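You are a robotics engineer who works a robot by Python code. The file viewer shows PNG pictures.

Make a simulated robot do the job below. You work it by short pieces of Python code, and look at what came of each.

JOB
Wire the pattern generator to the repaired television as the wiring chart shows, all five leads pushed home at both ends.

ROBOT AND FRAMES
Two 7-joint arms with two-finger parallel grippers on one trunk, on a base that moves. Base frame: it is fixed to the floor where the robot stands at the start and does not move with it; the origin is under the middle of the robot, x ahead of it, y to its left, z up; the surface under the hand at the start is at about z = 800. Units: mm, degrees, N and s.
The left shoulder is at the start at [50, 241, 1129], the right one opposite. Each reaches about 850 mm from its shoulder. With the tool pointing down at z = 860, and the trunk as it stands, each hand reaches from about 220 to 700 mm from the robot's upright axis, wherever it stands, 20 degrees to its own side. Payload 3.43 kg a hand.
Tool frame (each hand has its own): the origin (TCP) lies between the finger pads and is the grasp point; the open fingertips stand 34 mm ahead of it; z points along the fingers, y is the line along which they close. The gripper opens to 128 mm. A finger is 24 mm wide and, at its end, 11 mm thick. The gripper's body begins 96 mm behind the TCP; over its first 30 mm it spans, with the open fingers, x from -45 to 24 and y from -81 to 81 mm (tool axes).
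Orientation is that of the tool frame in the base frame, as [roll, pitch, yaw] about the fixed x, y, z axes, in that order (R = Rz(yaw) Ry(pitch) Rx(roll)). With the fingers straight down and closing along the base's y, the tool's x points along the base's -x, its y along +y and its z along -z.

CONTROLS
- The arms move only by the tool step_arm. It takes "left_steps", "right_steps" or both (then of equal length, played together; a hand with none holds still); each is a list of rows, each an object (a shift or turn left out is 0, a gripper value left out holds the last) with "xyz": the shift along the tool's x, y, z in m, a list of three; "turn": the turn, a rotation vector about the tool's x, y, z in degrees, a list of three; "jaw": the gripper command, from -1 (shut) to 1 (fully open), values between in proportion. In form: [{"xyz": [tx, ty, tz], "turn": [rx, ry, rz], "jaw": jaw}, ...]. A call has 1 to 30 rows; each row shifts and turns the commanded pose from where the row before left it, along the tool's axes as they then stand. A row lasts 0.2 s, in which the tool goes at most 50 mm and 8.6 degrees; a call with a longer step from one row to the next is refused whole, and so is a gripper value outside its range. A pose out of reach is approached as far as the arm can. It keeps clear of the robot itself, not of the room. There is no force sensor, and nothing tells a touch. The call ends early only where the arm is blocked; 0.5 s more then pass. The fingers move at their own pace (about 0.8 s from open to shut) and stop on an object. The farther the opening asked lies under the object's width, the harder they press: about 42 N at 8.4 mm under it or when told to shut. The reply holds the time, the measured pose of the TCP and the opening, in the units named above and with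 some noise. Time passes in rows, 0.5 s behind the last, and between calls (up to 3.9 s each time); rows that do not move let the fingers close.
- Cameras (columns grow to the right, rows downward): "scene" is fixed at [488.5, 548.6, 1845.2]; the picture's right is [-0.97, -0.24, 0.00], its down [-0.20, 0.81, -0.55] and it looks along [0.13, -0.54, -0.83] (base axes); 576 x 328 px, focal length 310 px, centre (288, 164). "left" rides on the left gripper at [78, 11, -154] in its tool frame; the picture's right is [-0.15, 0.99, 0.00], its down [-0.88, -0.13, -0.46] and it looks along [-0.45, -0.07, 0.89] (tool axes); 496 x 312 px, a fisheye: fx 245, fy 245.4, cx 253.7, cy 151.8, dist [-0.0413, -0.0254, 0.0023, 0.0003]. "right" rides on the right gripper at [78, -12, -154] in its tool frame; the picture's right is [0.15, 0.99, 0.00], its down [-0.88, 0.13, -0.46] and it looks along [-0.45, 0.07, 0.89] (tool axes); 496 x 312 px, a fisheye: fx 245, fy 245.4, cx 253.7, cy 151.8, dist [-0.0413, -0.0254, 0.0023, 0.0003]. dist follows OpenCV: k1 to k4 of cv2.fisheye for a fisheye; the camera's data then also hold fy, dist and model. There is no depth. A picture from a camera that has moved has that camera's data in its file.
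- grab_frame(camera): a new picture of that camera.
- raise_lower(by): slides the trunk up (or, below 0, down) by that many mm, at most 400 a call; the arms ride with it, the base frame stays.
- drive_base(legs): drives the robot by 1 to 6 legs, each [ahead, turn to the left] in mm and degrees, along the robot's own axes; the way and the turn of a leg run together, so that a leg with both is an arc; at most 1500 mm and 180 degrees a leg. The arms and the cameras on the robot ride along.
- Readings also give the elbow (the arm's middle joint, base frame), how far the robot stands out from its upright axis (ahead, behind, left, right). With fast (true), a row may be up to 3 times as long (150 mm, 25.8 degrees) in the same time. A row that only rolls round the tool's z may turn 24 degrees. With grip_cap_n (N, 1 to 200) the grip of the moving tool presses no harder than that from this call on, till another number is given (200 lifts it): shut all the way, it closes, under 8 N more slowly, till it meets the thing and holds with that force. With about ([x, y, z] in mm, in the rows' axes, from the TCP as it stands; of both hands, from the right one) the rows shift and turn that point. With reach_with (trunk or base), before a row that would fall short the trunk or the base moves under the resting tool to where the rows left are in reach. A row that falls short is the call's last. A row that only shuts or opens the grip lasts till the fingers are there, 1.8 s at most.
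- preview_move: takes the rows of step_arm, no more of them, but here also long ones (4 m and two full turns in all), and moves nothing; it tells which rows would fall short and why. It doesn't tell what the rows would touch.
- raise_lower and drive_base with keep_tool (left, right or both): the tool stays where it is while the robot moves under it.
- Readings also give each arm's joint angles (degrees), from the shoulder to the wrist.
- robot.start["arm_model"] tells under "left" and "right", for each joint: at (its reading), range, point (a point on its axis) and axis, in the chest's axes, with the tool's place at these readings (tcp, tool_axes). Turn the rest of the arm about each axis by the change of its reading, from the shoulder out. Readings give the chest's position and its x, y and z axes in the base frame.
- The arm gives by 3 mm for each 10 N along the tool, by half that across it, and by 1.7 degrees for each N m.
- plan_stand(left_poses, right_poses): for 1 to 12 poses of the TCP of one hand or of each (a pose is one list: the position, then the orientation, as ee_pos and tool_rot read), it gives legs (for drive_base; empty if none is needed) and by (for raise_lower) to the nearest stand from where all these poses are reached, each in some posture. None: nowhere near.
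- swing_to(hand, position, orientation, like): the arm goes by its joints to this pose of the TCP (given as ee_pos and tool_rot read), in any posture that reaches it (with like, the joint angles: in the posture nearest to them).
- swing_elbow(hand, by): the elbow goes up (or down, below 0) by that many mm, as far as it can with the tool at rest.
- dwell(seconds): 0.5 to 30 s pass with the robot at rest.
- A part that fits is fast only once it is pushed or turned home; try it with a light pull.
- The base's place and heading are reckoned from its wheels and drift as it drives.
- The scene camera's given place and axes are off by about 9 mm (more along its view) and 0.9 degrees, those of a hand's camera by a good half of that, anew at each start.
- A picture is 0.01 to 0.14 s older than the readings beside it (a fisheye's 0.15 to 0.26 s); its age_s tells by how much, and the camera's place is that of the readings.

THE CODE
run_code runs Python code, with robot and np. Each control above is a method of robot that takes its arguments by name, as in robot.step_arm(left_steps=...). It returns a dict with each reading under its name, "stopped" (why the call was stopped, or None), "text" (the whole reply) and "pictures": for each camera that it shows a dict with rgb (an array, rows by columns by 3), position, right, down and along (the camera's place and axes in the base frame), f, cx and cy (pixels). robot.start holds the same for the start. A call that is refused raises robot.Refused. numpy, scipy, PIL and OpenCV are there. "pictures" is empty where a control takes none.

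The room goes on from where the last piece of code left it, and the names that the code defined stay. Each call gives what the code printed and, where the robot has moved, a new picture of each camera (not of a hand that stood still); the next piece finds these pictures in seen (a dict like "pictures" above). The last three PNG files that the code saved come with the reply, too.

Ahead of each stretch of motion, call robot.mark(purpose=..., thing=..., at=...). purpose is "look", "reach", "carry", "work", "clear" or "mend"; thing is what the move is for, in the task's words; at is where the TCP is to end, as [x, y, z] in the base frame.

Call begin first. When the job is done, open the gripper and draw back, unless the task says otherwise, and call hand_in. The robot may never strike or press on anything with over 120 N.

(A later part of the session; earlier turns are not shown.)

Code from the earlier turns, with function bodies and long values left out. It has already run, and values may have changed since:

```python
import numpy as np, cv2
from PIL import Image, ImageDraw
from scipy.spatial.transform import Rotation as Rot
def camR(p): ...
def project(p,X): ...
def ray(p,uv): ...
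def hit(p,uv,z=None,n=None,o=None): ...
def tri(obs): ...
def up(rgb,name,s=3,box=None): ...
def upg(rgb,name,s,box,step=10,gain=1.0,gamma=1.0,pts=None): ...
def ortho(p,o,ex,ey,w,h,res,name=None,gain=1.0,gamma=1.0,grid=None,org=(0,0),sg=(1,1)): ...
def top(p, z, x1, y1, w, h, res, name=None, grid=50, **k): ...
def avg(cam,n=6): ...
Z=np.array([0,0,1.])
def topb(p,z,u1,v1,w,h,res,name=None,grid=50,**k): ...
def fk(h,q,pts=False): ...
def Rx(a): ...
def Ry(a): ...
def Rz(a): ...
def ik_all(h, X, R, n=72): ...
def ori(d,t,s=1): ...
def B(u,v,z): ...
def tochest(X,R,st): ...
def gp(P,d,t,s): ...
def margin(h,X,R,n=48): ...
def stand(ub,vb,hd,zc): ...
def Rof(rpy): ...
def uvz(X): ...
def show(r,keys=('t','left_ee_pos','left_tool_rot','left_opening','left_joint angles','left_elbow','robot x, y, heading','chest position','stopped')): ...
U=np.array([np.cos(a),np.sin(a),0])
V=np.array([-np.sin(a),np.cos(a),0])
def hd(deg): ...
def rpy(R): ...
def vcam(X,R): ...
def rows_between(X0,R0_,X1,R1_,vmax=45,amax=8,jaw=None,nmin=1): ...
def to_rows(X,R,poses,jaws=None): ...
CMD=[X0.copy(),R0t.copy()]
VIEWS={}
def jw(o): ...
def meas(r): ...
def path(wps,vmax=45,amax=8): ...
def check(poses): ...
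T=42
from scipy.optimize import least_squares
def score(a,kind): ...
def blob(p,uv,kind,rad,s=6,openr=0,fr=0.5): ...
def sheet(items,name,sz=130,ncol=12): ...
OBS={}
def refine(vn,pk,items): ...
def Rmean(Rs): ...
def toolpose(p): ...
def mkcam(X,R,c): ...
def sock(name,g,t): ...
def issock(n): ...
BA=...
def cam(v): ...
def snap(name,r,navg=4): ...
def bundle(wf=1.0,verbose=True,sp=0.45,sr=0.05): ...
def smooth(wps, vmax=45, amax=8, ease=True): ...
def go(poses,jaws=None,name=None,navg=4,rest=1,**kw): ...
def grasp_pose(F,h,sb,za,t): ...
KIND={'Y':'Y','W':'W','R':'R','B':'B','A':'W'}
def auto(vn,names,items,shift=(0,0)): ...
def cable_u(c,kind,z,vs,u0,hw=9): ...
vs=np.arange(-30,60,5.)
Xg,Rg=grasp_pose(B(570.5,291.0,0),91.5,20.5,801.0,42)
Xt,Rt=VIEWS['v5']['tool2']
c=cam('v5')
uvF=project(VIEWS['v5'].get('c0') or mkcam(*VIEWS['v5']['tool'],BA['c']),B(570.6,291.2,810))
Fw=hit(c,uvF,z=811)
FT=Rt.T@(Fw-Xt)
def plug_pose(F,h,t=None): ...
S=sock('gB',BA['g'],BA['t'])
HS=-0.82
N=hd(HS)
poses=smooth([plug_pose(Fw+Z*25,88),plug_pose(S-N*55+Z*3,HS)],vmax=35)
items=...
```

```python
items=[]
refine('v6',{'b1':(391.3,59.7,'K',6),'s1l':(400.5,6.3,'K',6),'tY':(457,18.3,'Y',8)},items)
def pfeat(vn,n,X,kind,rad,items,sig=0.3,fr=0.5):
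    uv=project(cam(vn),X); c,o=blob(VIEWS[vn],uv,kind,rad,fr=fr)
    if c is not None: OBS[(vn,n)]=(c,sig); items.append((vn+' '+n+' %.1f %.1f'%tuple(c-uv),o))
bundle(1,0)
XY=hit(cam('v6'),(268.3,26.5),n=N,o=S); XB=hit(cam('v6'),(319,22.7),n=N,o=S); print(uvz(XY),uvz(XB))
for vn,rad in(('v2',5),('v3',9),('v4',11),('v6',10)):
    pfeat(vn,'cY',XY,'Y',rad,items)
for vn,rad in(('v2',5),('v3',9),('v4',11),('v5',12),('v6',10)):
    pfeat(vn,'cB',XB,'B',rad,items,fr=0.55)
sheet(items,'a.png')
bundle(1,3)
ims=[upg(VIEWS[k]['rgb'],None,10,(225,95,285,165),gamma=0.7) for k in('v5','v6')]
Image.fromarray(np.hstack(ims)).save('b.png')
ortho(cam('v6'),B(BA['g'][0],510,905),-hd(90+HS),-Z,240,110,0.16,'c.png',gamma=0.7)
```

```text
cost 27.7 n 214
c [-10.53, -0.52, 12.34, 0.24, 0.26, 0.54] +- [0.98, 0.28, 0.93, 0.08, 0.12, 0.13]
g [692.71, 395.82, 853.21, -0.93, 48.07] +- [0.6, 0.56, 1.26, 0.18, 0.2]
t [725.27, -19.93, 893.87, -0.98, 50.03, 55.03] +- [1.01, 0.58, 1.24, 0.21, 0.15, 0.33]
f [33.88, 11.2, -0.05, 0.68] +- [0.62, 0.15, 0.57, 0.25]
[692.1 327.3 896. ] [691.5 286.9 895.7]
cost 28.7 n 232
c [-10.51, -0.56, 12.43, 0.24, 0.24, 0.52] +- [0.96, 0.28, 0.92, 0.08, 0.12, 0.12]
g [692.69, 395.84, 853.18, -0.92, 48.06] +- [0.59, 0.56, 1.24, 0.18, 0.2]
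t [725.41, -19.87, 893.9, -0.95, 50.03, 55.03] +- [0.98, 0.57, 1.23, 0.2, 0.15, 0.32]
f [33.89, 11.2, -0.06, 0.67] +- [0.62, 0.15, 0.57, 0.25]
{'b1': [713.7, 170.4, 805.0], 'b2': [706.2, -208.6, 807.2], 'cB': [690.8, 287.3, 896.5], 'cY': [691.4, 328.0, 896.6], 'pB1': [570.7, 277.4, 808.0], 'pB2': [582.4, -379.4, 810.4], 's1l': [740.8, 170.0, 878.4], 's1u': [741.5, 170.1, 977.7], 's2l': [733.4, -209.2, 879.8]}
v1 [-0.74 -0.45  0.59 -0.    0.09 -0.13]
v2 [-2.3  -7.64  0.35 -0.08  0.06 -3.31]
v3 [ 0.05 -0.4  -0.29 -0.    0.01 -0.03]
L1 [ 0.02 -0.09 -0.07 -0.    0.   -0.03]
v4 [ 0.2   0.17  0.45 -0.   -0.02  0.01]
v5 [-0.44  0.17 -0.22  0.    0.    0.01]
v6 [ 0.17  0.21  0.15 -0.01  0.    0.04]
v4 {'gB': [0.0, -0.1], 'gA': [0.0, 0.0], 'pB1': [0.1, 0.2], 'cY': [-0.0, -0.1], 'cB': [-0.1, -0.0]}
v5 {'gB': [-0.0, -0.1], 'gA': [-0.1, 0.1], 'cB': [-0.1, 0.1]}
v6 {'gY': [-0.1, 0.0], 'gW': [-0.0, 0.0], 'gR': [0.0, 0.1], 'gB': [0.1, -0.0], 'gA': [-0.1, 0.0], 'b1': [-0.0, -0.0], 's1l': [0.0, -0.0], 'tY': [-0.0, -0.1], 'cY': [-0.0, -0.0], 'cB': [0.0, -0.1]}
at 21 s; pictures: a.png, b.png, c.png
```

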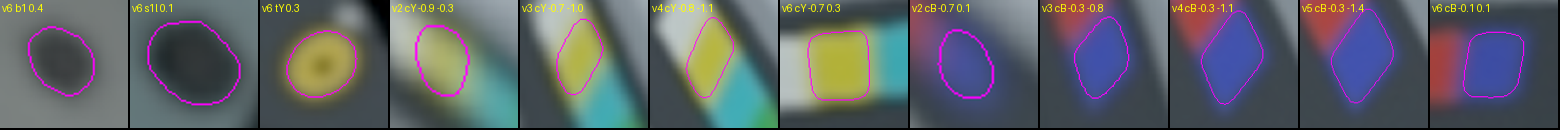

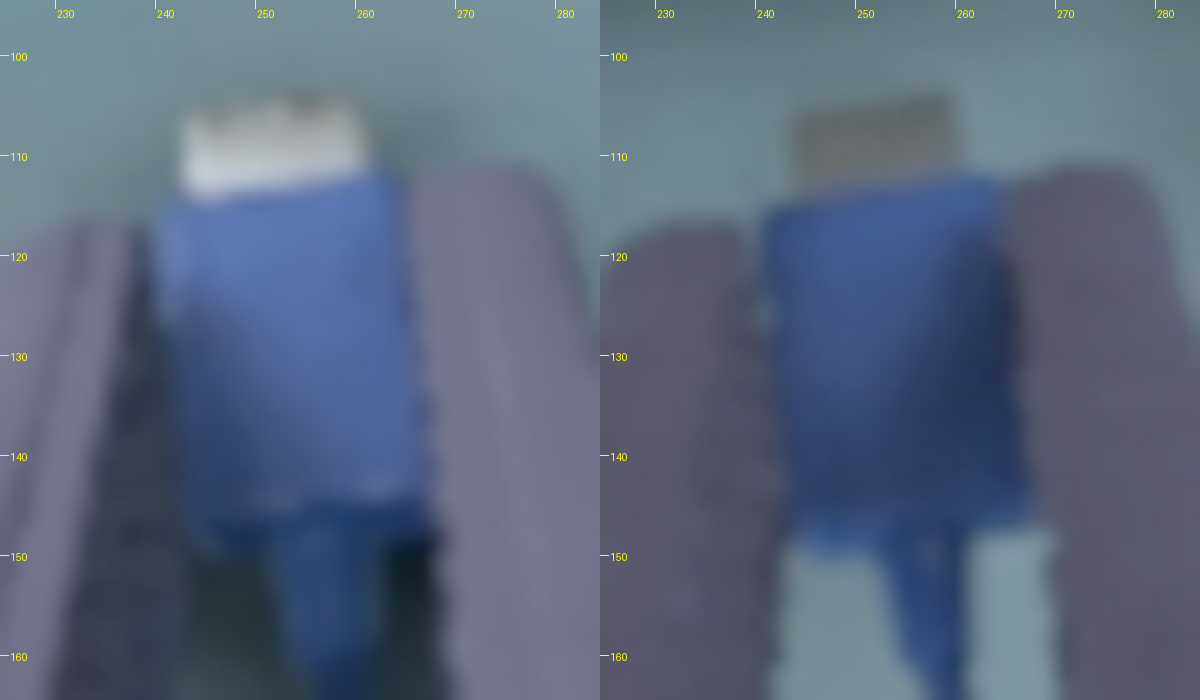

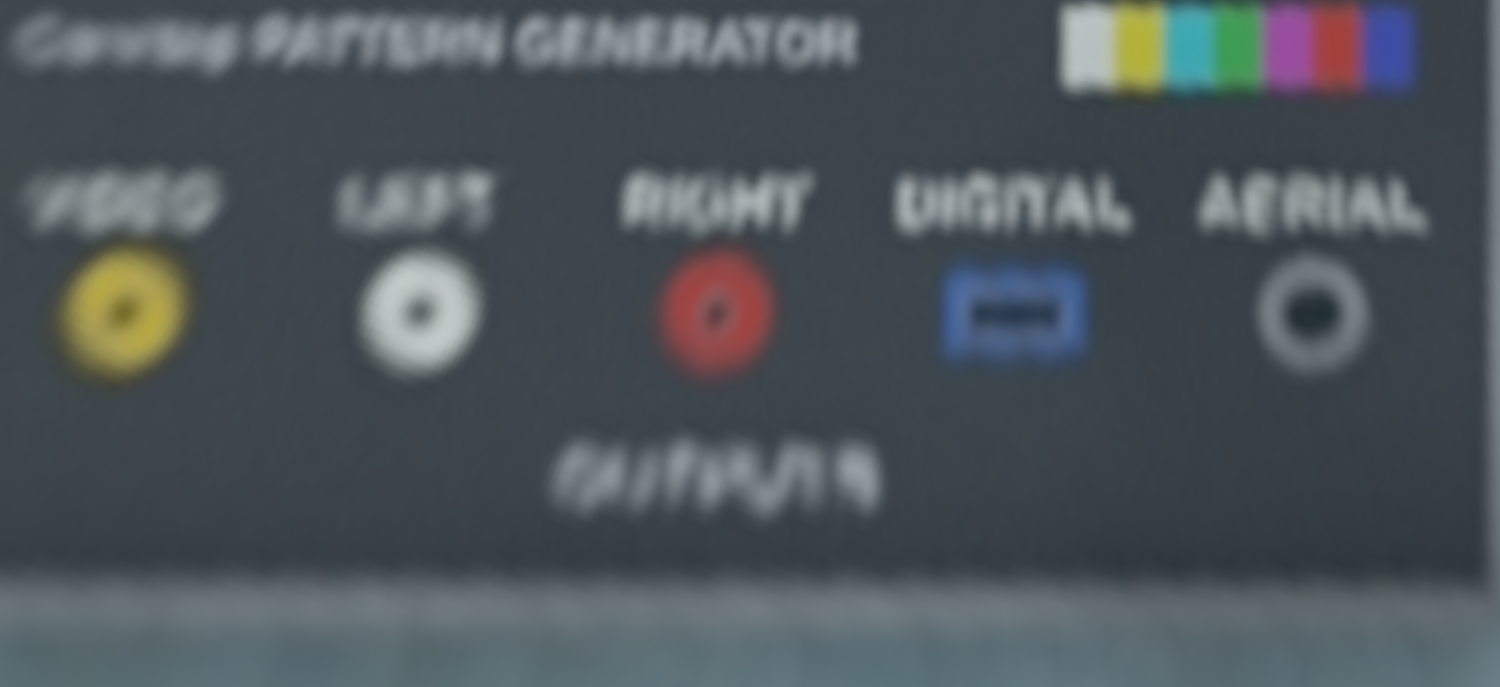

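```python
vs=np.arange(290,380,5.)
for z in(801,803):
    print(z,{v:float(round(cable_u(cam(v),'Y',z,vs,np.full(len(vs),387.),12).mean(),2)) for v in('L1','v2','v3','v4','v5')})
vs=np.arange(80,125,5.)
for z in(801,803):
    print(z,{v:float(round(cable_u(cam(v),'R',z,vs,np.full(len(vs),614.),12).mean(),2)) for v in('v1','v6')})
Xt,Rt=VIEWS['v5']['tool2']
Fw=hit(cam('v5'),(252.2,113.2),z=810.6); Fw[2]=805.3
FT=Rt.T@(Fw-Xt); print('F',uvz(Fw),'FT',FT.round(2))
tip=hit(cam('v5'),(251.3,104.6),z=807.5); print('tip',uvz(tip),(Rt.T@(tip-Xt)).round(2))
HS=-0.93; N=hd(HS); S=sock('gB',BA['g'],BA['t'])
def err(vn): p=VIEWS[vn]; return p.get('tool2',p['tool'])[0]-p['cmd'][0]
X_,R_=plug_pose(S-N*13.5,HS)
poses=smooth([(X_-err('v6')*0.8,R_)],vmax=20)
r=go(poses,None,'v7'); 
items=[]; auto('v7',['gY','gW','gR','gA'],items); pfeat('v7','cY',BA['pts']['cY'],'Y',11,items); pfeat('v7','cB',BA['pts']['cB'],'B',11,items,fr=.55); pfeat('v7','b1',BA['pts']['b1'],'K',6,items,.2); sheet(items,'b.png',ncol=8,sz=160)
bundle(1,2)
def rel(vn,S):
    X,R=VIEWS[vn].get('tool2',VIEWS[vn]['tool']); d=X+R@FT-S; return np.array([d@N,d@np.cross(Z,N),d[2]])
print('front face rel socket (along, left, up)',rel('v7',sock('gB',BA['g'],BA['t'])).round(2))
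upg(VIEWS['v7']['rgb'],'a.png',9,(170,50,340,170),gamma=0.7)
```

```text
801 {'L1': 389.49, 'v2': 387.03, 'v3': 388.23, 'v4': 387.98, 'v5': 388.24}
803 {'L1': 389.07, 'v2': 387.67, 'v3': 389.75, 'v4': 389.89, 'v5': 390.31}
801 {'v1': 613.96, 'v6': 614.16}
803 {'v1': 613.56, 'v6': 613.67}
F [570.1 290.6 805.3] FT [ 6.16 -0.01 44.5 ]
tip [569.8 299.7 807.5] [14.37 -0.09 48.86]
v7 t 22.0 tcp [645.5 347.7 882.2] err [ 0.8 -0.1 -0.2] rot err [-0.2 -0.1  0.2] open 18.5 q [  90   97 -119  105 -142   33   66] chest z 1210.1
cost 32.0 n 252
c [-10.21, -0.43, 12.11, 0.27, 0.19, 0.53] +- [0.93, 0.27, 0.87, 0.08, 0.11, 0.11]
g [692.7, 395.71, 853.39, -0.87, 48.03] +- [0.51, 0.44, 1.21, 0.16, 0.17]
t [725.9, -20.03, 893.86, -0.91, 50.07, 55.1] +- [0.9, 0.52, 1.21, 0.19, 0.15, 0.32]
f [33.83, 11.23, -0.02, 0.74] +- [0.62, 0.15, 0.56, 0.25]
{'b1': [714.4, 170.3, 804.6], 'b2': [706.8, -209.1, 807.0], 'cB': [690.9, 287.3, 896.7], 'cY': [691.4, 327.9, 896.9], 'pB1': [570.8, 277.2, 808.4], 'pB2': [583.0, -380.2, 810.2], 's1l': [741.1, 170.0, 878.4], 's1u': [741.9, 170.1, 977.7], 's2l': [734.1, -209.6, 879.6]}
v1 [-0.37 -0.71  0.46 -0.04  0.07 -0.11]
v2 [-2.07 -7.65  0.12 -0.09  0.01 -3.28]
v3 [ 0.08 -0.4  -0.32 -0.    0.01 -0.03]
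L1 [-0.01 -0.04 -0.06  0.    0.01 -0.02]
v4 [ 0.21  0.15  0.39 -0.   -0.02  0.01]
v5 [-0.44  0.14 -0.29  0.    0.    0.  ]
v6 [ 0.41  0.01 -0.11 -0.02  0.    0.07]
v7 [-0.23  0.2   0.44  0.01  0.   -0.03]
v6 {'gY': [-0.0, 0.0], 'gW': [0.0, 0.0], 'gR': [0.1, 0.1], 'gB': [0.1, -0.0], 'gA': [-0.1, 0.0], 'b1': [-0.1, -0.1], 's1l': [0.0, -0.0], 'tY': [-0.0, -0.1], 'cY': [0.0, -0.0], 'cB': [0.0, -0.1]}
v7 {'gY': [-0.2, -0.1], 'gW': [0.0, -0.0], 'gR': [0.1, 0.0], 'gA': [-0.1, 0.0], 'cY': [-0.1, 0.0], 'cB': [0.1, -0.1], 'b1': [0.1, 0.1]}
front face rel socket (along, left, up) [-12.36  -0.57   0.36]
at 22 s; pictures: scene, left, b.png, a.png
```

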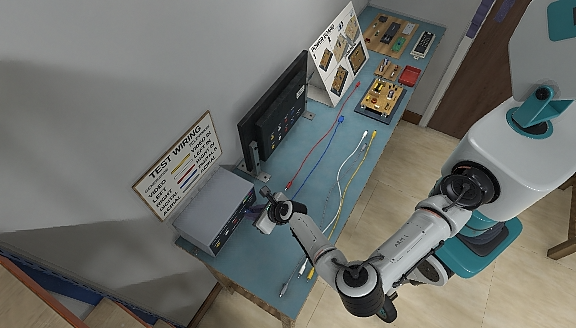

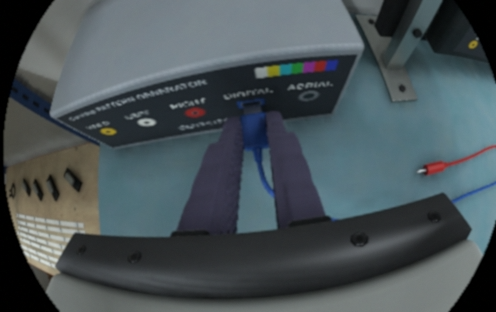

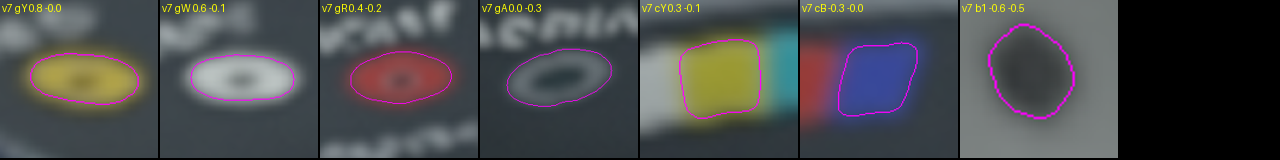

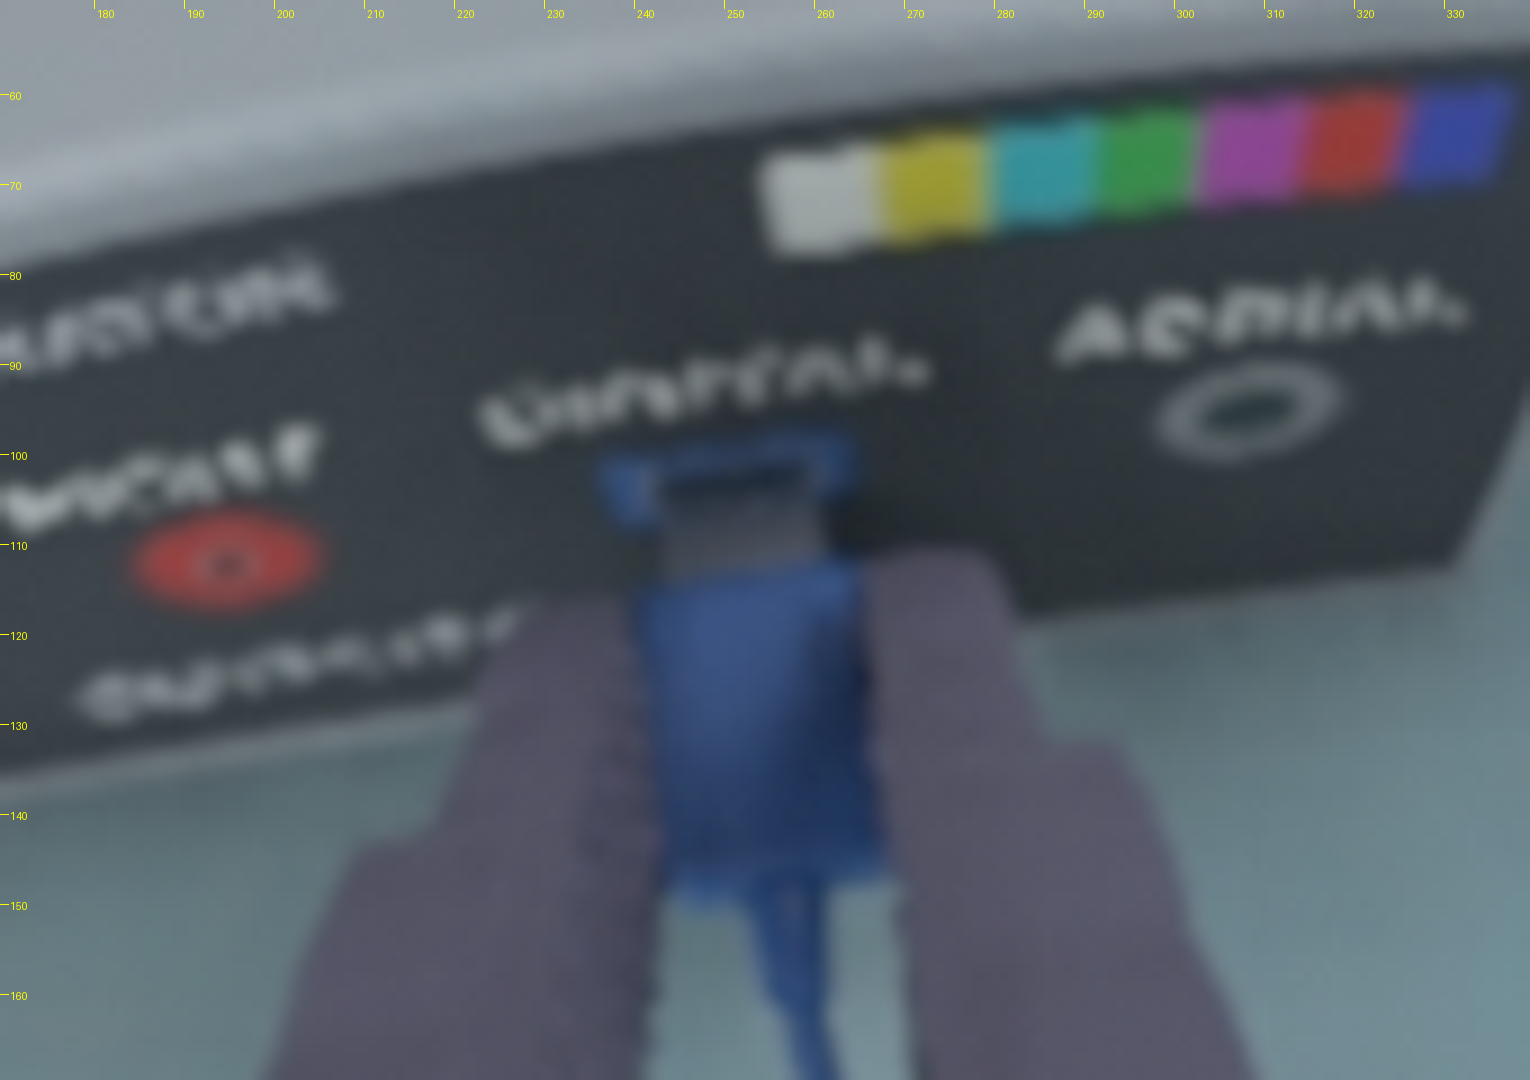

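```python
Lf=np.cross(Z,N)
def step(deltas,name=None,jaws=None,rest=1,**kw):
    X=CMD[0].copy(); poses=[]
    for d in deltas: X=X+N*d[0]+Lf*d[1]+Z*d[2]; poses.append((X.copy(),CMD[1].copy()))
    return go(poses,jaws,name,rest=rest,**kw)
def locate(vn,names,extra=(),sheetname=None,sr=0.06):
    items=[]; auto(vn,names,items)
    for n,kind,rad in extra: pfeat(vn,n,BA['pts'][n],kind,rad,items,0.25,fr=.55 if n=='cB' else .5)
    if sheetname: sheet(items,sheetname,ncol=10,sz=130)
    X,R=VIEWS[vn]['tool']; ob=[(k[1],o) for k,o in OBS.items() if k[0]==vn]
    Pn=np.array([sock(n,BA['g'],BA['t']) if issock(n) else BA['pts'][n] for n,o in ob]); px=np.array([o[0] for n,o in ob]); sg=np.array([o[1] for n,o in ob])[:,None]
    def res(d): return np.concatenate([d[:3]/1.5,d[3:]/sr,((project(mkcam(X+d[:3],Rot.from_rotvec(d[3:],degrees=True).as_matrix()@R,BA['c']),Pn)-px)/sg).ravel()])
    s=least_squares(res,np.zeros(6),loss='soft_l1',f_scale=1.5); d=s.x
    VIEWS[vn]['tool2']=(X+d[:3],Rot.from_rotvec(d[3:],degrees=True).as_matrix()@R); BA['dv'][vn]=d
    print(' visual-kin',uvz(d[:3]),d[3:].round(2),'px rms',np.sqrt(np.mean((s.fun[6:].reshape(-1,2)*sg)**2)).round(2))
def report(vn,S):
    p=VIEWS[vn]; Xc,Rc=p['cmd']; d=Xc+Rc@FT-S
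    print(' face rel socket',rel(vn,S).round(2),'commanded',np.array([d@N,d@Lf,d[2]]).round(2))
S=sock('gB',BA['g'],BA['t'])
GX=[('cY','Y',11),('cB','B',11),('b1','K',6)]
robot.mark(purpose='work',thing='blue plug into generator DIGITAL',at=plug_pose(S,HS)[0].round().tolist())
r=step([(1.5,0.55,-0.3),(2.5,0,0),(2.5,0,0),(2,0,0)],'v8')
locate('v8',['gY','gW','gR','gA'],GX,'b.png'); report('v7',S); report('v8',S)
upg(VIEWS['v8']['rgb'],'a.png',9,(200,70,320,170),gamma=0.7)
```

```text
v8 t 23.2 tcp [647.5 348.6 880.7] err [-5.7  0.4 -1.4] rot err [-0.2  0.6  0.2] open 18.5 q [  90   96 -119  104 -140   33   64] chest z 1209.8
 visual-kin [ 0.3 -0.6  0.6] [ 0.05 -0.03 -0.02] px rms 0.12
 face rel socket [-12.36  -0.57   0.36] commanded [-12.94  -0.65   0.11]
 face rel socket [-10.12  -0.35  -1.4 ] commanded [-4.44 -0.1  -0.19]
at 23 s; pictures: scene, b.png, a.png
```

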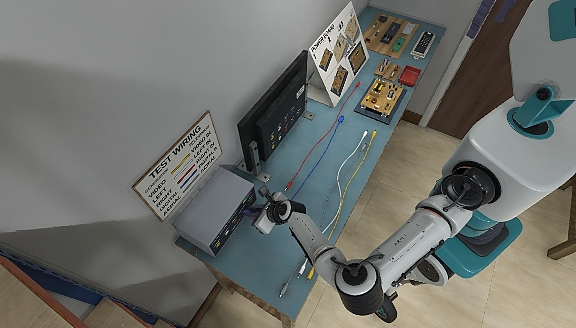

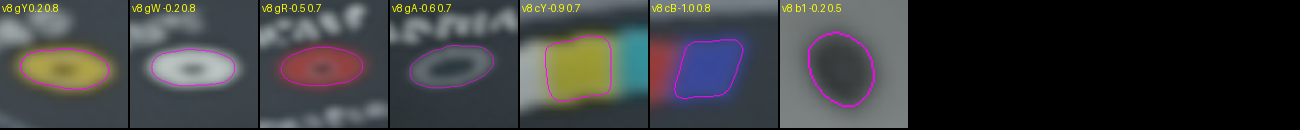

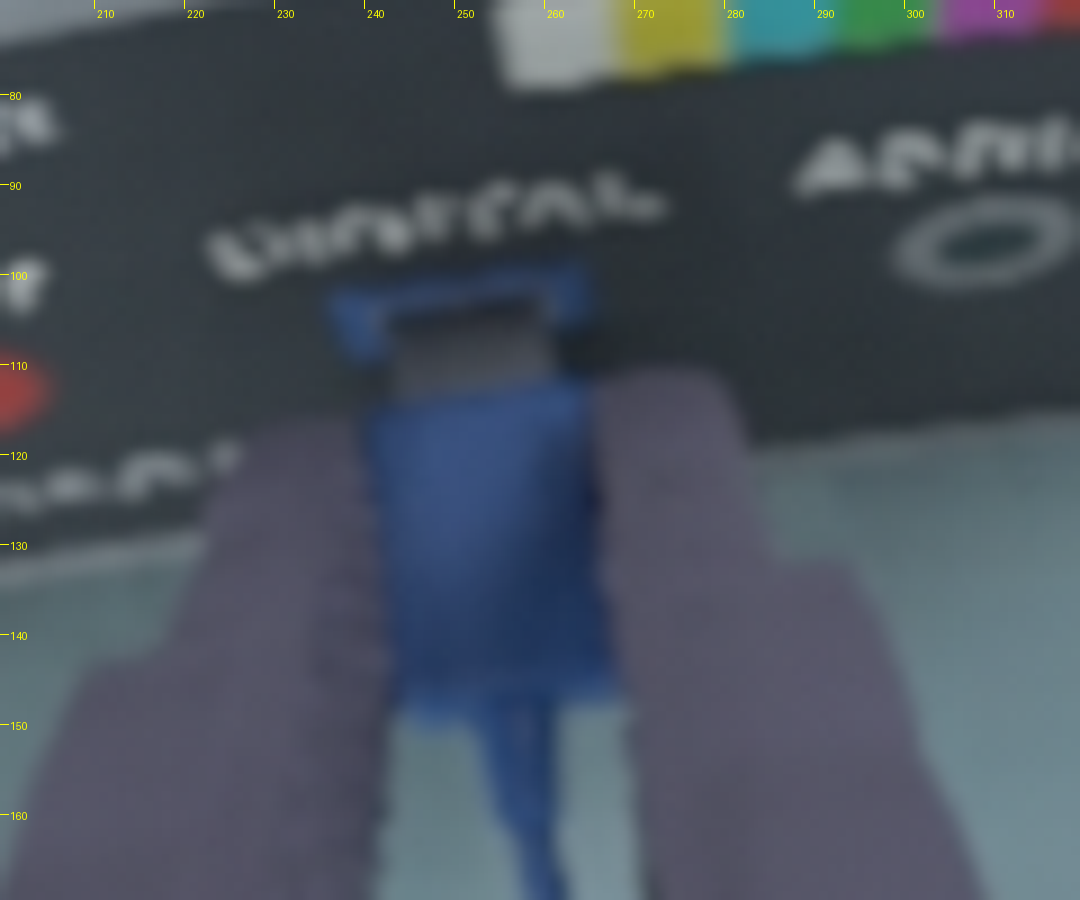

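```python
p8=avg('left',12); VIEWS['v8']['rgb']=(p8['rgb']*3+VIEWS['v8']['rgb'])/4
pts=[project(cam('v8'),S+Lf*a+Z*b) for a,b in((0,0),(7,2.3),(-7,2.3),(7,-2.3),(-7,-2.3),(11.3,7),(-11.3,7),(11.3,-7),(-11.3,-7))]
print(np.round(pts,1))
a=upg(VIEWS['v6']['rgb'],None,18,(231,93,271,123),step=2,gamma=0.8,pts=pts); b=upg(VIEWS['v8']['rgb'],None,18,(231,93,271,123),step=2,gain=2.6,pts=pts)
p7=[project(cam('v7'),S+Lf*a_+Z*b_) for a_,b_ in((0,0),(7,2.3),(-7,2.3),(7,-2.3),(-7,-2.3),(11.3,7),(-11.3,7),(11.3,-7),(-11.3,-7))]
c=upg(VIEWS['v7']['rgb'],None,18,(231,93,271,123),step=2,gain=2.6,pts=p7); d=upg(VIEWS['v5']['rgb'],None,18,(231,93,271,123),step=2,pts=pts)
Image.fromarray(np.vstack([np.hstack([a,b]),np.hstack([d,c])])).save('a.png')
ortho(cam('v6'),S+Lf*20+Z*12,-Lf,-Z,40,24,0.04,'b.png',gain=2,grid=2,org=(20,12),sg=(-1,-1))
```

```text
[[251.  103.9]
 [242.  104. ]
 [259.3 101.4]
 [242.8 106.4]
 [259.8 103.9]
 [235.8 102.3]
 [264.3  98.1]
 [238.6 109.5]
 [265.3 105.6]]
at 23 s; pictures: a.png, b.png
```

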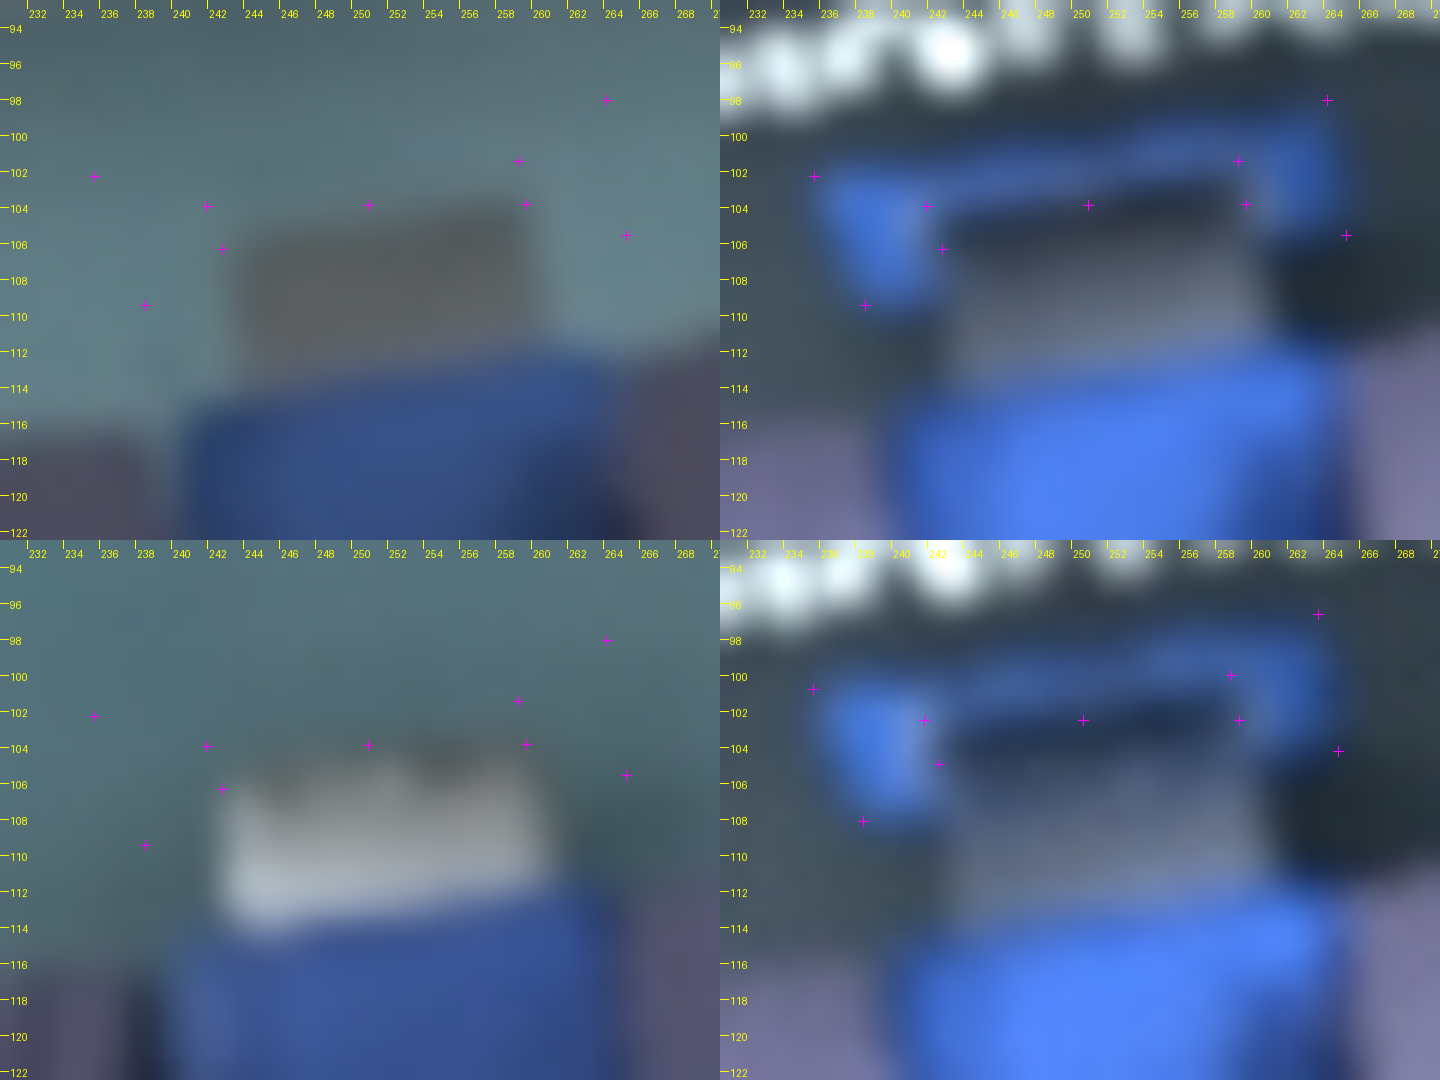

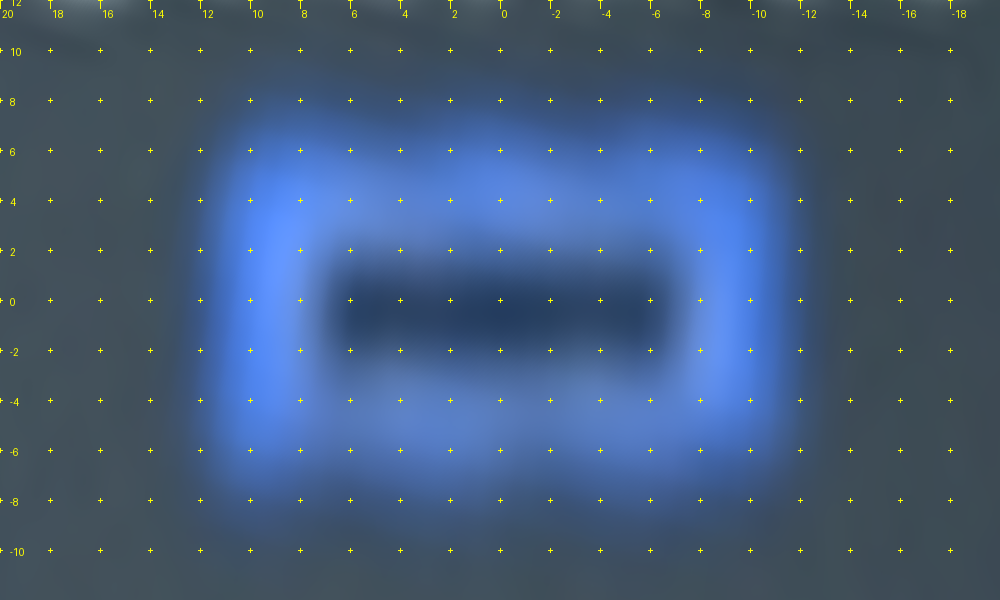

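```python
robot.mark(purpose='mend',thing='blue plug into generator DIGITAL',at=plug_pose(S,HS)[0].round().tolist())
r=step([(-4.2,0,0.3),(0,0.3,0.9),(0,0,0.9),(1.0,0,0.2)],'v9')
locate('v9',['gY','gW','gR','gA'],GX); report('v9',S)
def nose(vn,name,S,box=(225,90,277,125),gain=2.4):
    pts=[project(cam(vn),S+Lf*a+Z*b) for a,b in((0,0),)]
    return upg(VIEWS[vn]['rgb'],name,16,box,step=5,gain=gain,pts=pts)
nose('v9','a.png',S)
```

```text
v9 t 24.3 tcp [648.3 348.2 882.7] err [-1.7 -0.3 -1.7] rot err [-0.1  0.1  0.3] open 18.5 q [  90   96 -119  104 -141   34   65] chest z 1210.5
 visual-kin [ 0.4 -0.5  0.1] [ 0.01 -0.   -0.07] px rms 0.09
 face rel socket [-8.95 -0.64  0.43] commanded [-7.64  0.2   2.11]
at 24 s; pictures: scene, a.png
```

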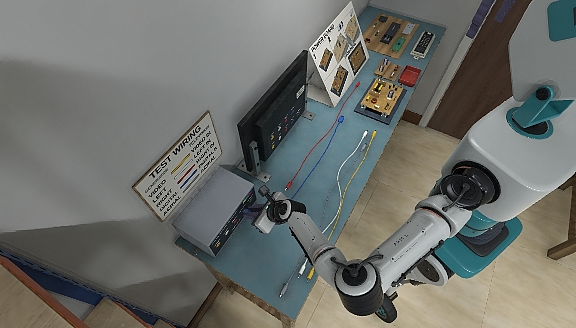

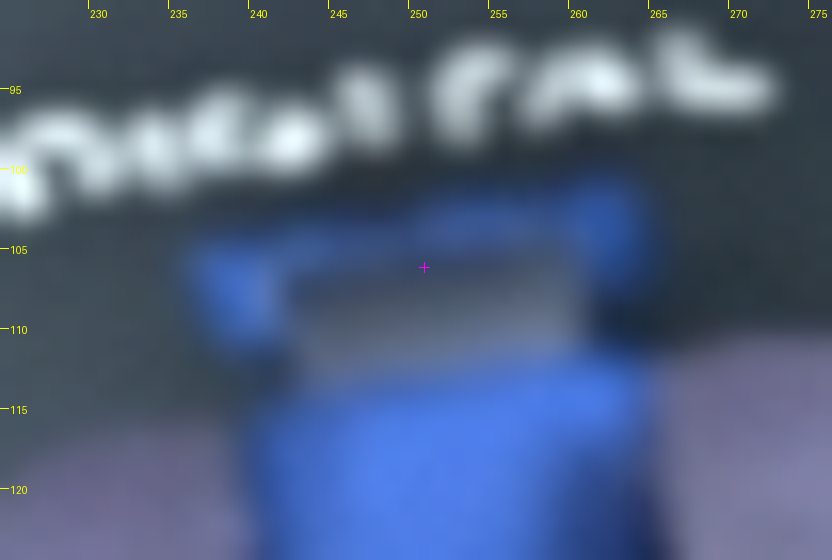

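```python
robot.mark(purpose='work',thing='blue plug into generator DIGITAL',at=plug_pose(S,HS)[0].round().tolist())
r=step([(1.5,0.2,0),(1.5,0,0),(1.5,0,0)],'v10')
locate('v10',['gY','gW','gR','gA'],GX); report('v10',S)
nose('v10','a.png',S)
```

```text
v10 t 25.2 tcp [650.7 348.6 882.8] err [-3.8 -0.1 -1.7] rot err [-0.2  0.4  0.2] open 18.5 q [  90   96 -118  104 -140   33   64] chest z 1210.4
 visual-kin [-0.3 -0.5  0.2] [ 0.01 -0.02 -0.07] px rms 0.1
 face rel socket [-7.44 -0.26  0.42] commanded [-3.14  0.4   2.11]
at 25 s; pictures: scene, a.png
```

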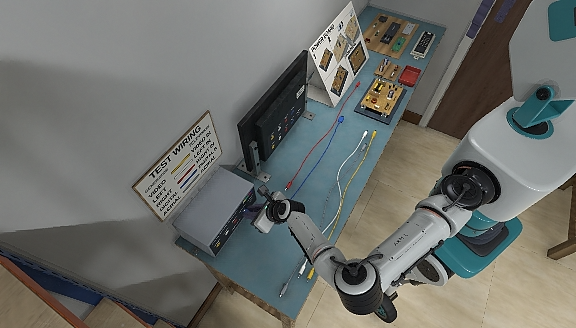

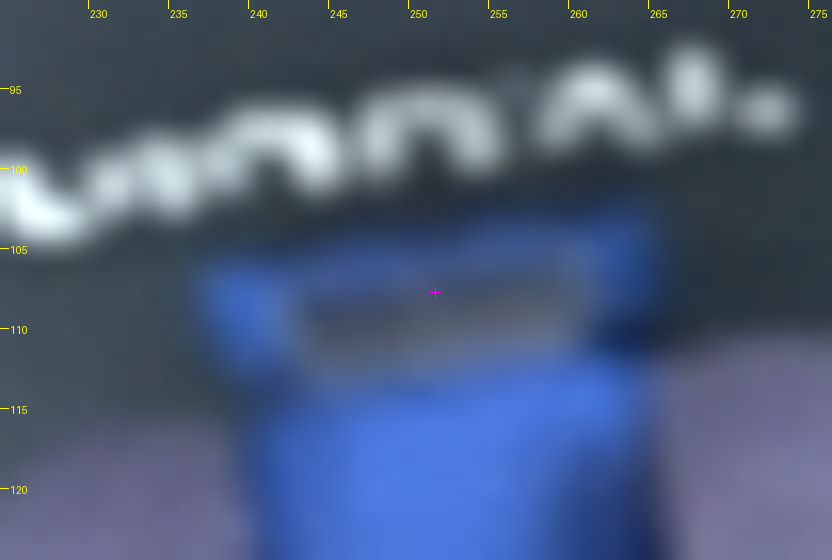

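```python
r=step([(2,-0.2,-0.3),(2,0,0),(2,0,0)],'v11')
locate('v11',['gY','gW','gR','gA'],GX); report('v11',S)
nose('v11','a.png',S,box=(220,90,285,155))
```

```text
v11 t 26.2 tcp [654.1 348.4 883.1] err [-6.4 -0.  -1. ] rot err [-0.1  0.6  0.3] open 18.5 q [  90   95 -118  103 -138   34   63] chest z 1210.4
 visual-kin [-1.4 -0.3  0.1] [ 0.    0.01 -0.11] px rms 0.11
 face rel socket [-5.3  -0.17  0.55] commanded [2.86 0.2  1.81]
at 26 s; pictures: scene, left, a.png
```

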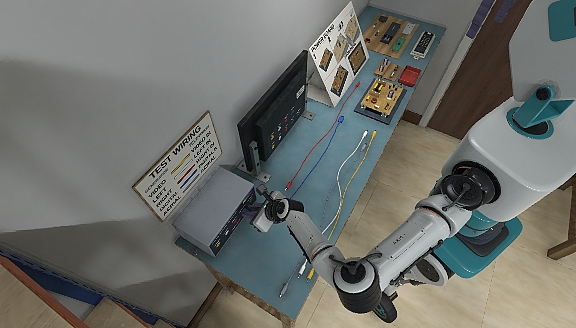

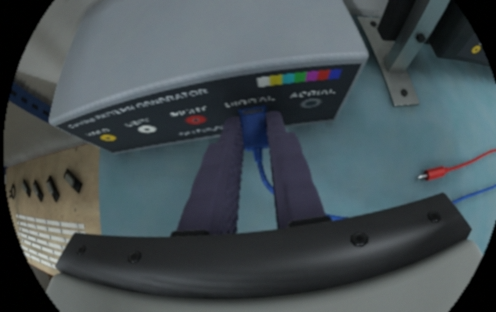

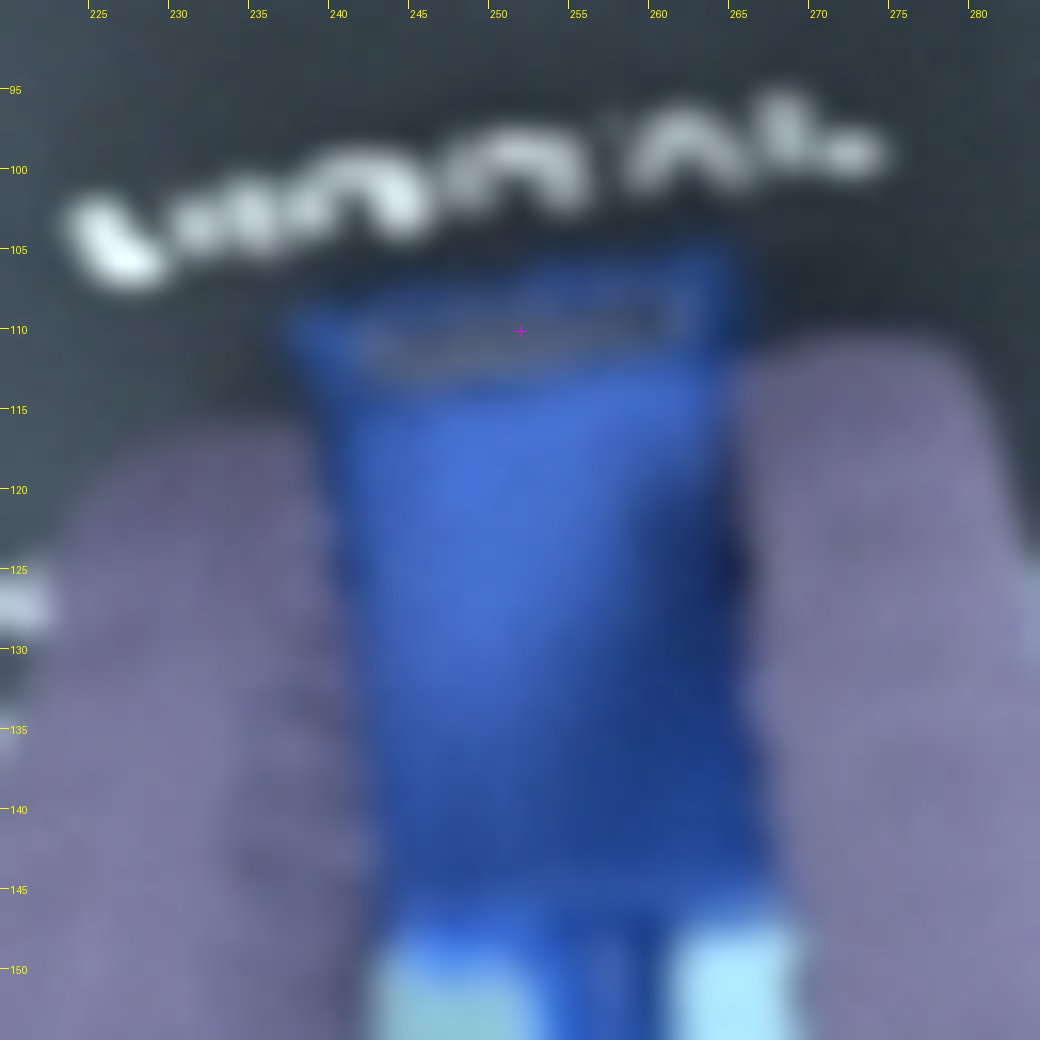

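```python
r=robot.dwell(seconds=0.5); snap('v12',r); print(uvz(VIEWS['v12']['tool'][0]-CMD[0]),r['left_joint angles'],r['left_tool_rot'],r['left_opening'])
locate('v12',['gY','gW','gR','gA'],GX); report('v12',S)
nose('v12','a.png',S,box=(220,90,285,155))
```

```text
[-6.1 -0.1 -0.9] [90.0, 95.0, -118.2, 102.9, -138.5, 33.4, 63.3] [179.8, -41.4, -17.5] 18.5
 visual-kin [ 0.2 -0.2  0.1] [ 0.01  0.   -0.05] px rms 0.08
 face rel socket [-3.33 -0.16  0.62] commanded [2.86 0.2  1.81]
at 27 s; pictures: scene, a.png
```

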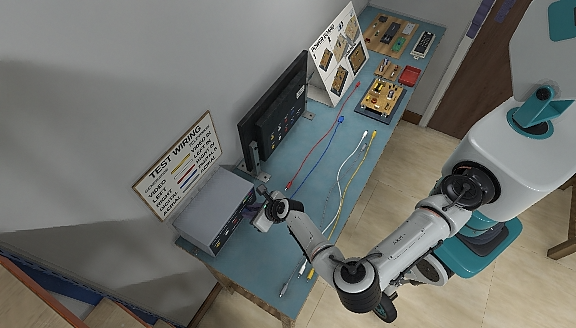

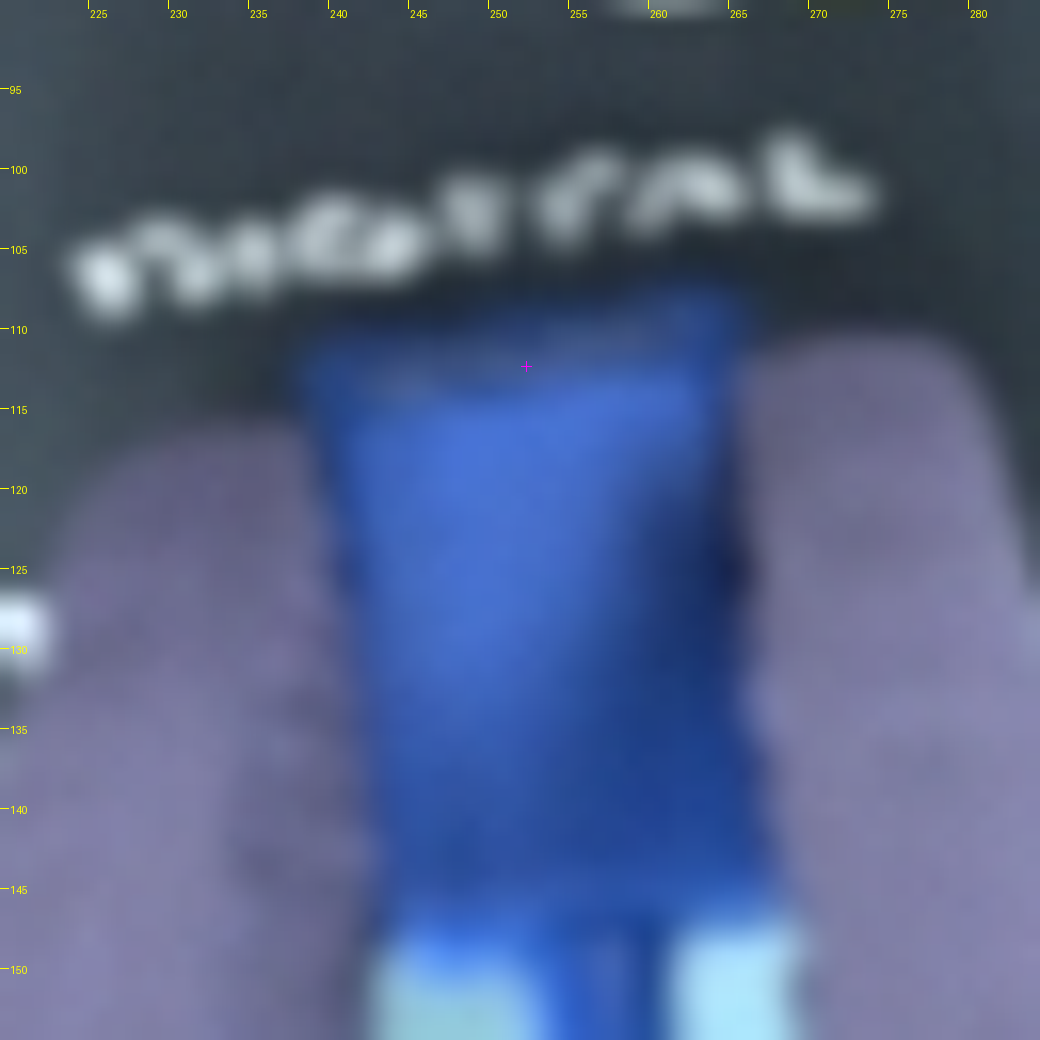

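```python
r=step([(2,0,0),(2,0,0),(1,0,0)],'v13',rest=3)
locate('v13',['gY','gW','gR','gA'],GX); report('v13',S)
nose('v13','a.png',S,box=(220,90,285,155))
```

```text
v13 t 28.0 tcp [656.7 348.4 883.7] err [-8.8  0.1 -0.4] rot err [-0.1  0.8  0.3] open 18.5 q [  90   94 -118  102 -137   33   62] chest z 1210.8
 visual-kin [-0.  -0.3 -0.3] [ 0.03 -0.01 -0.07] px rms 0.08
 face rel socket [-1.34 -0.12  0.59] commanded [7.86 0.2  1.81]
at 28 s; pictures: scene, a.png
```

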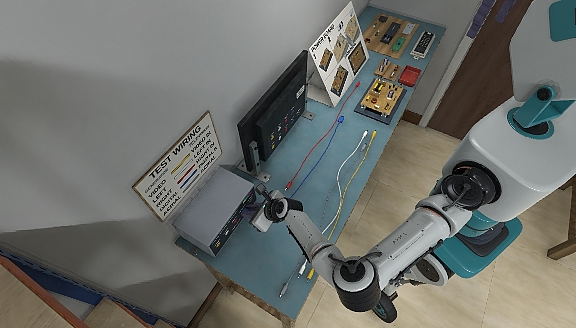

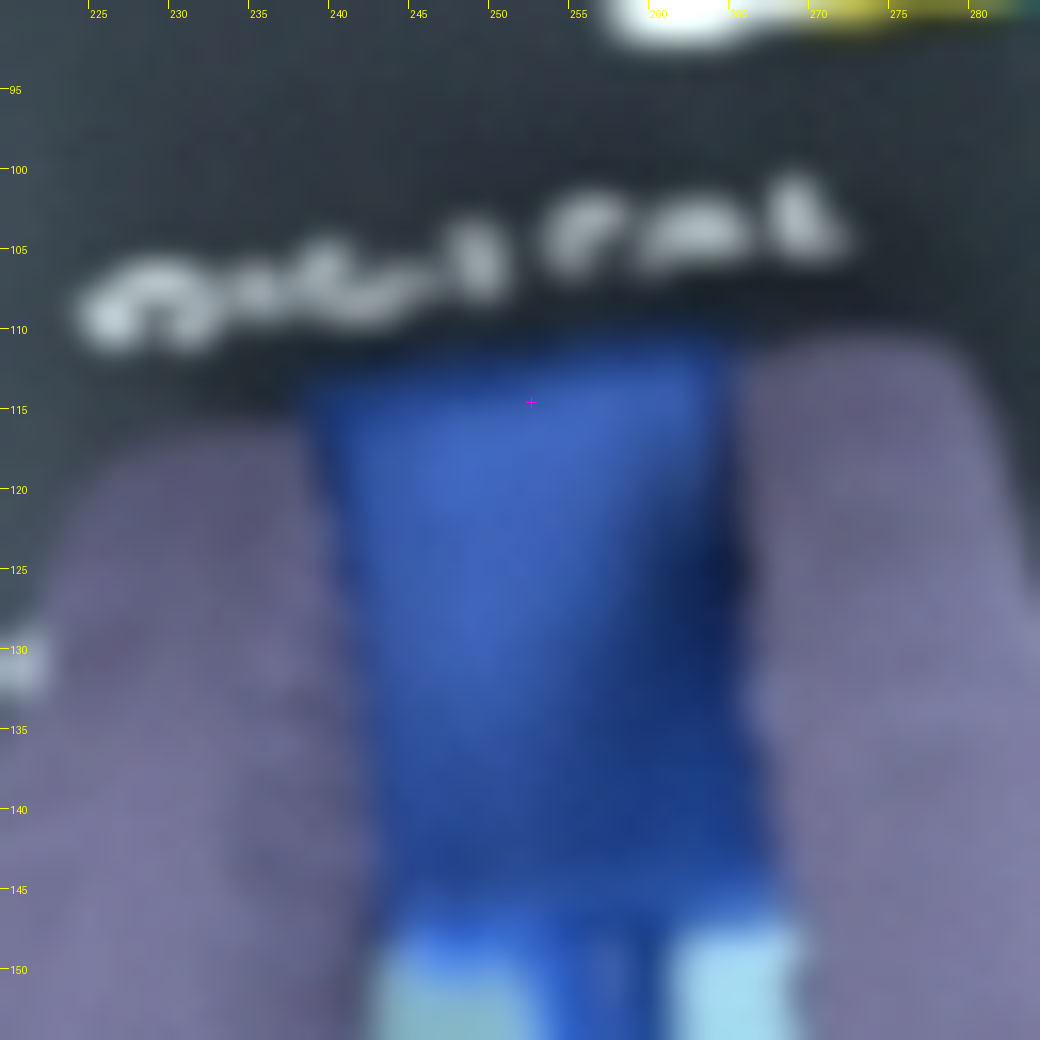

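```python
r=step([(1.5,0,0),(1.5,0,0)],'v14',rest=3)
locate('v14',['gY','gW','gR','gA'],GX); report('v14',S)
nose('v14','a.png',S,box=(220,90,285,155))
```

```text
v14 t 29.1 tcp [657.4 348.4 883.8] err [-11.1   0.1  -0.4] rot err [-0.2  1.2  0.1] open 18.5 q [  90   94 -118  102 -136   33   61] chest z 1210.2
 visual-kin [-0.4 -0.2 -0.1] [ 0.03 -0.01 -0.03] px rms 0.1
 face rel socket [-1.31 -0.08  0.68] commanded [10.86  0.2   1.81]
at 29 s; pictures: scene, a.png
```

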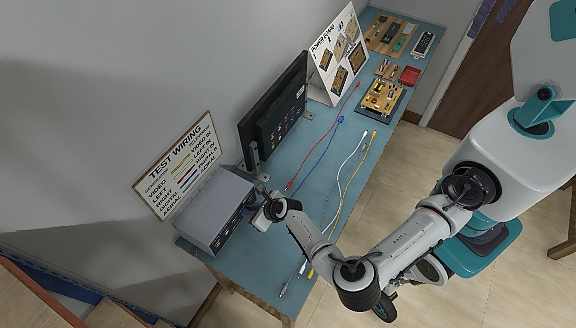

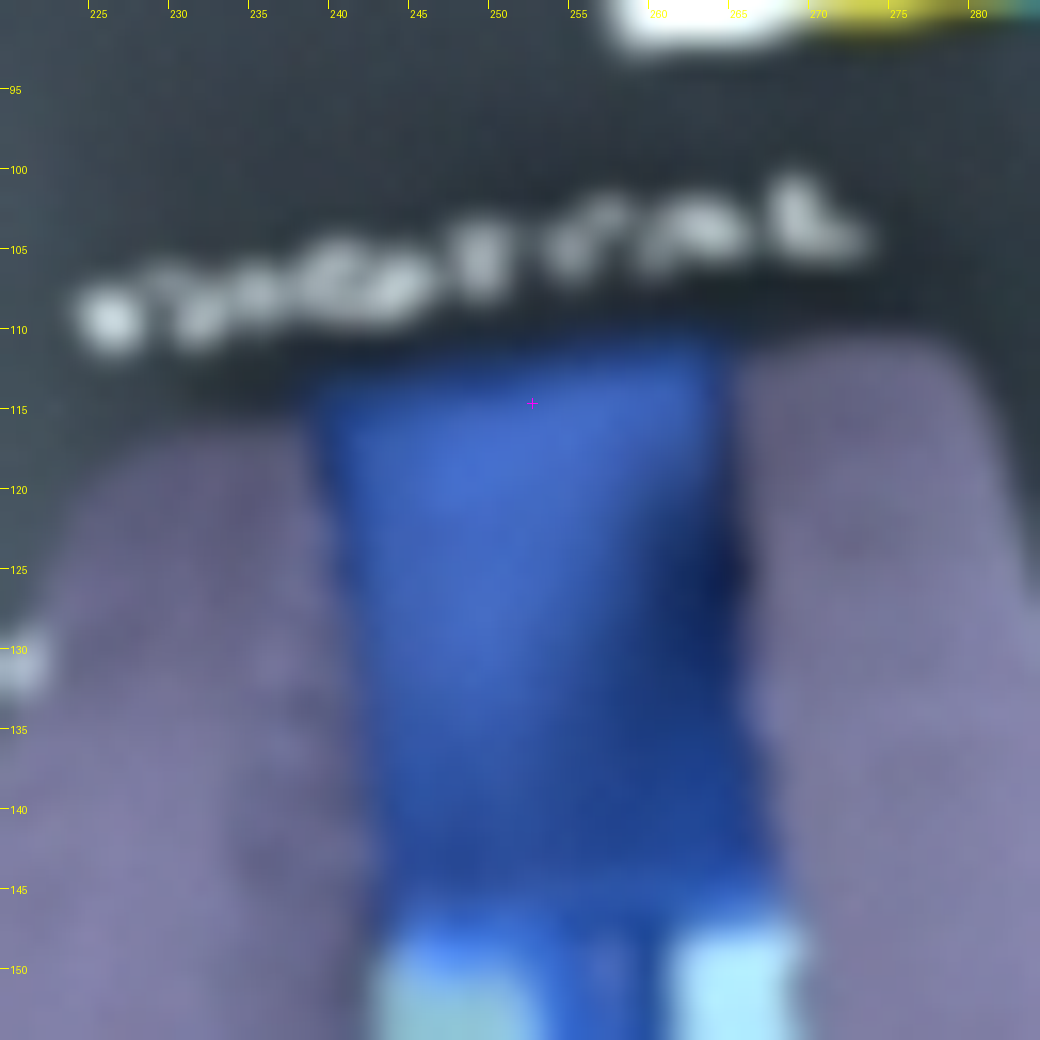

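```python
r=step([(-5,-0.1,-0.4),(-5,-0.1,-0.4),(-3,0,-0.3),(-1.7,0,0)],'v15',rest=2)
locate('v15',['gY','gW','gR','gA'],GX); report('v15',S)
nose('v15','a.png',S,box=(220,90,285,155))
```

```text
v15 t 30.6 tcp [654.9 348.3 883.4] err [1.1 0.  0.3] rot err [-0.1 -0.5  0.3] open 18.5 q [  89   95 -118  103 -142   33   66] chest z 1210.6
 visual-kin [ 0.9 -0.3 -0.7] [ 0.02 -0.   -0.07] px rms 0.09
 face rel socket [-1.55 -0.14  0.61] commanded [-3.84 -0.    0.71]
at 31 s; pictures: scene, right, a.png
```

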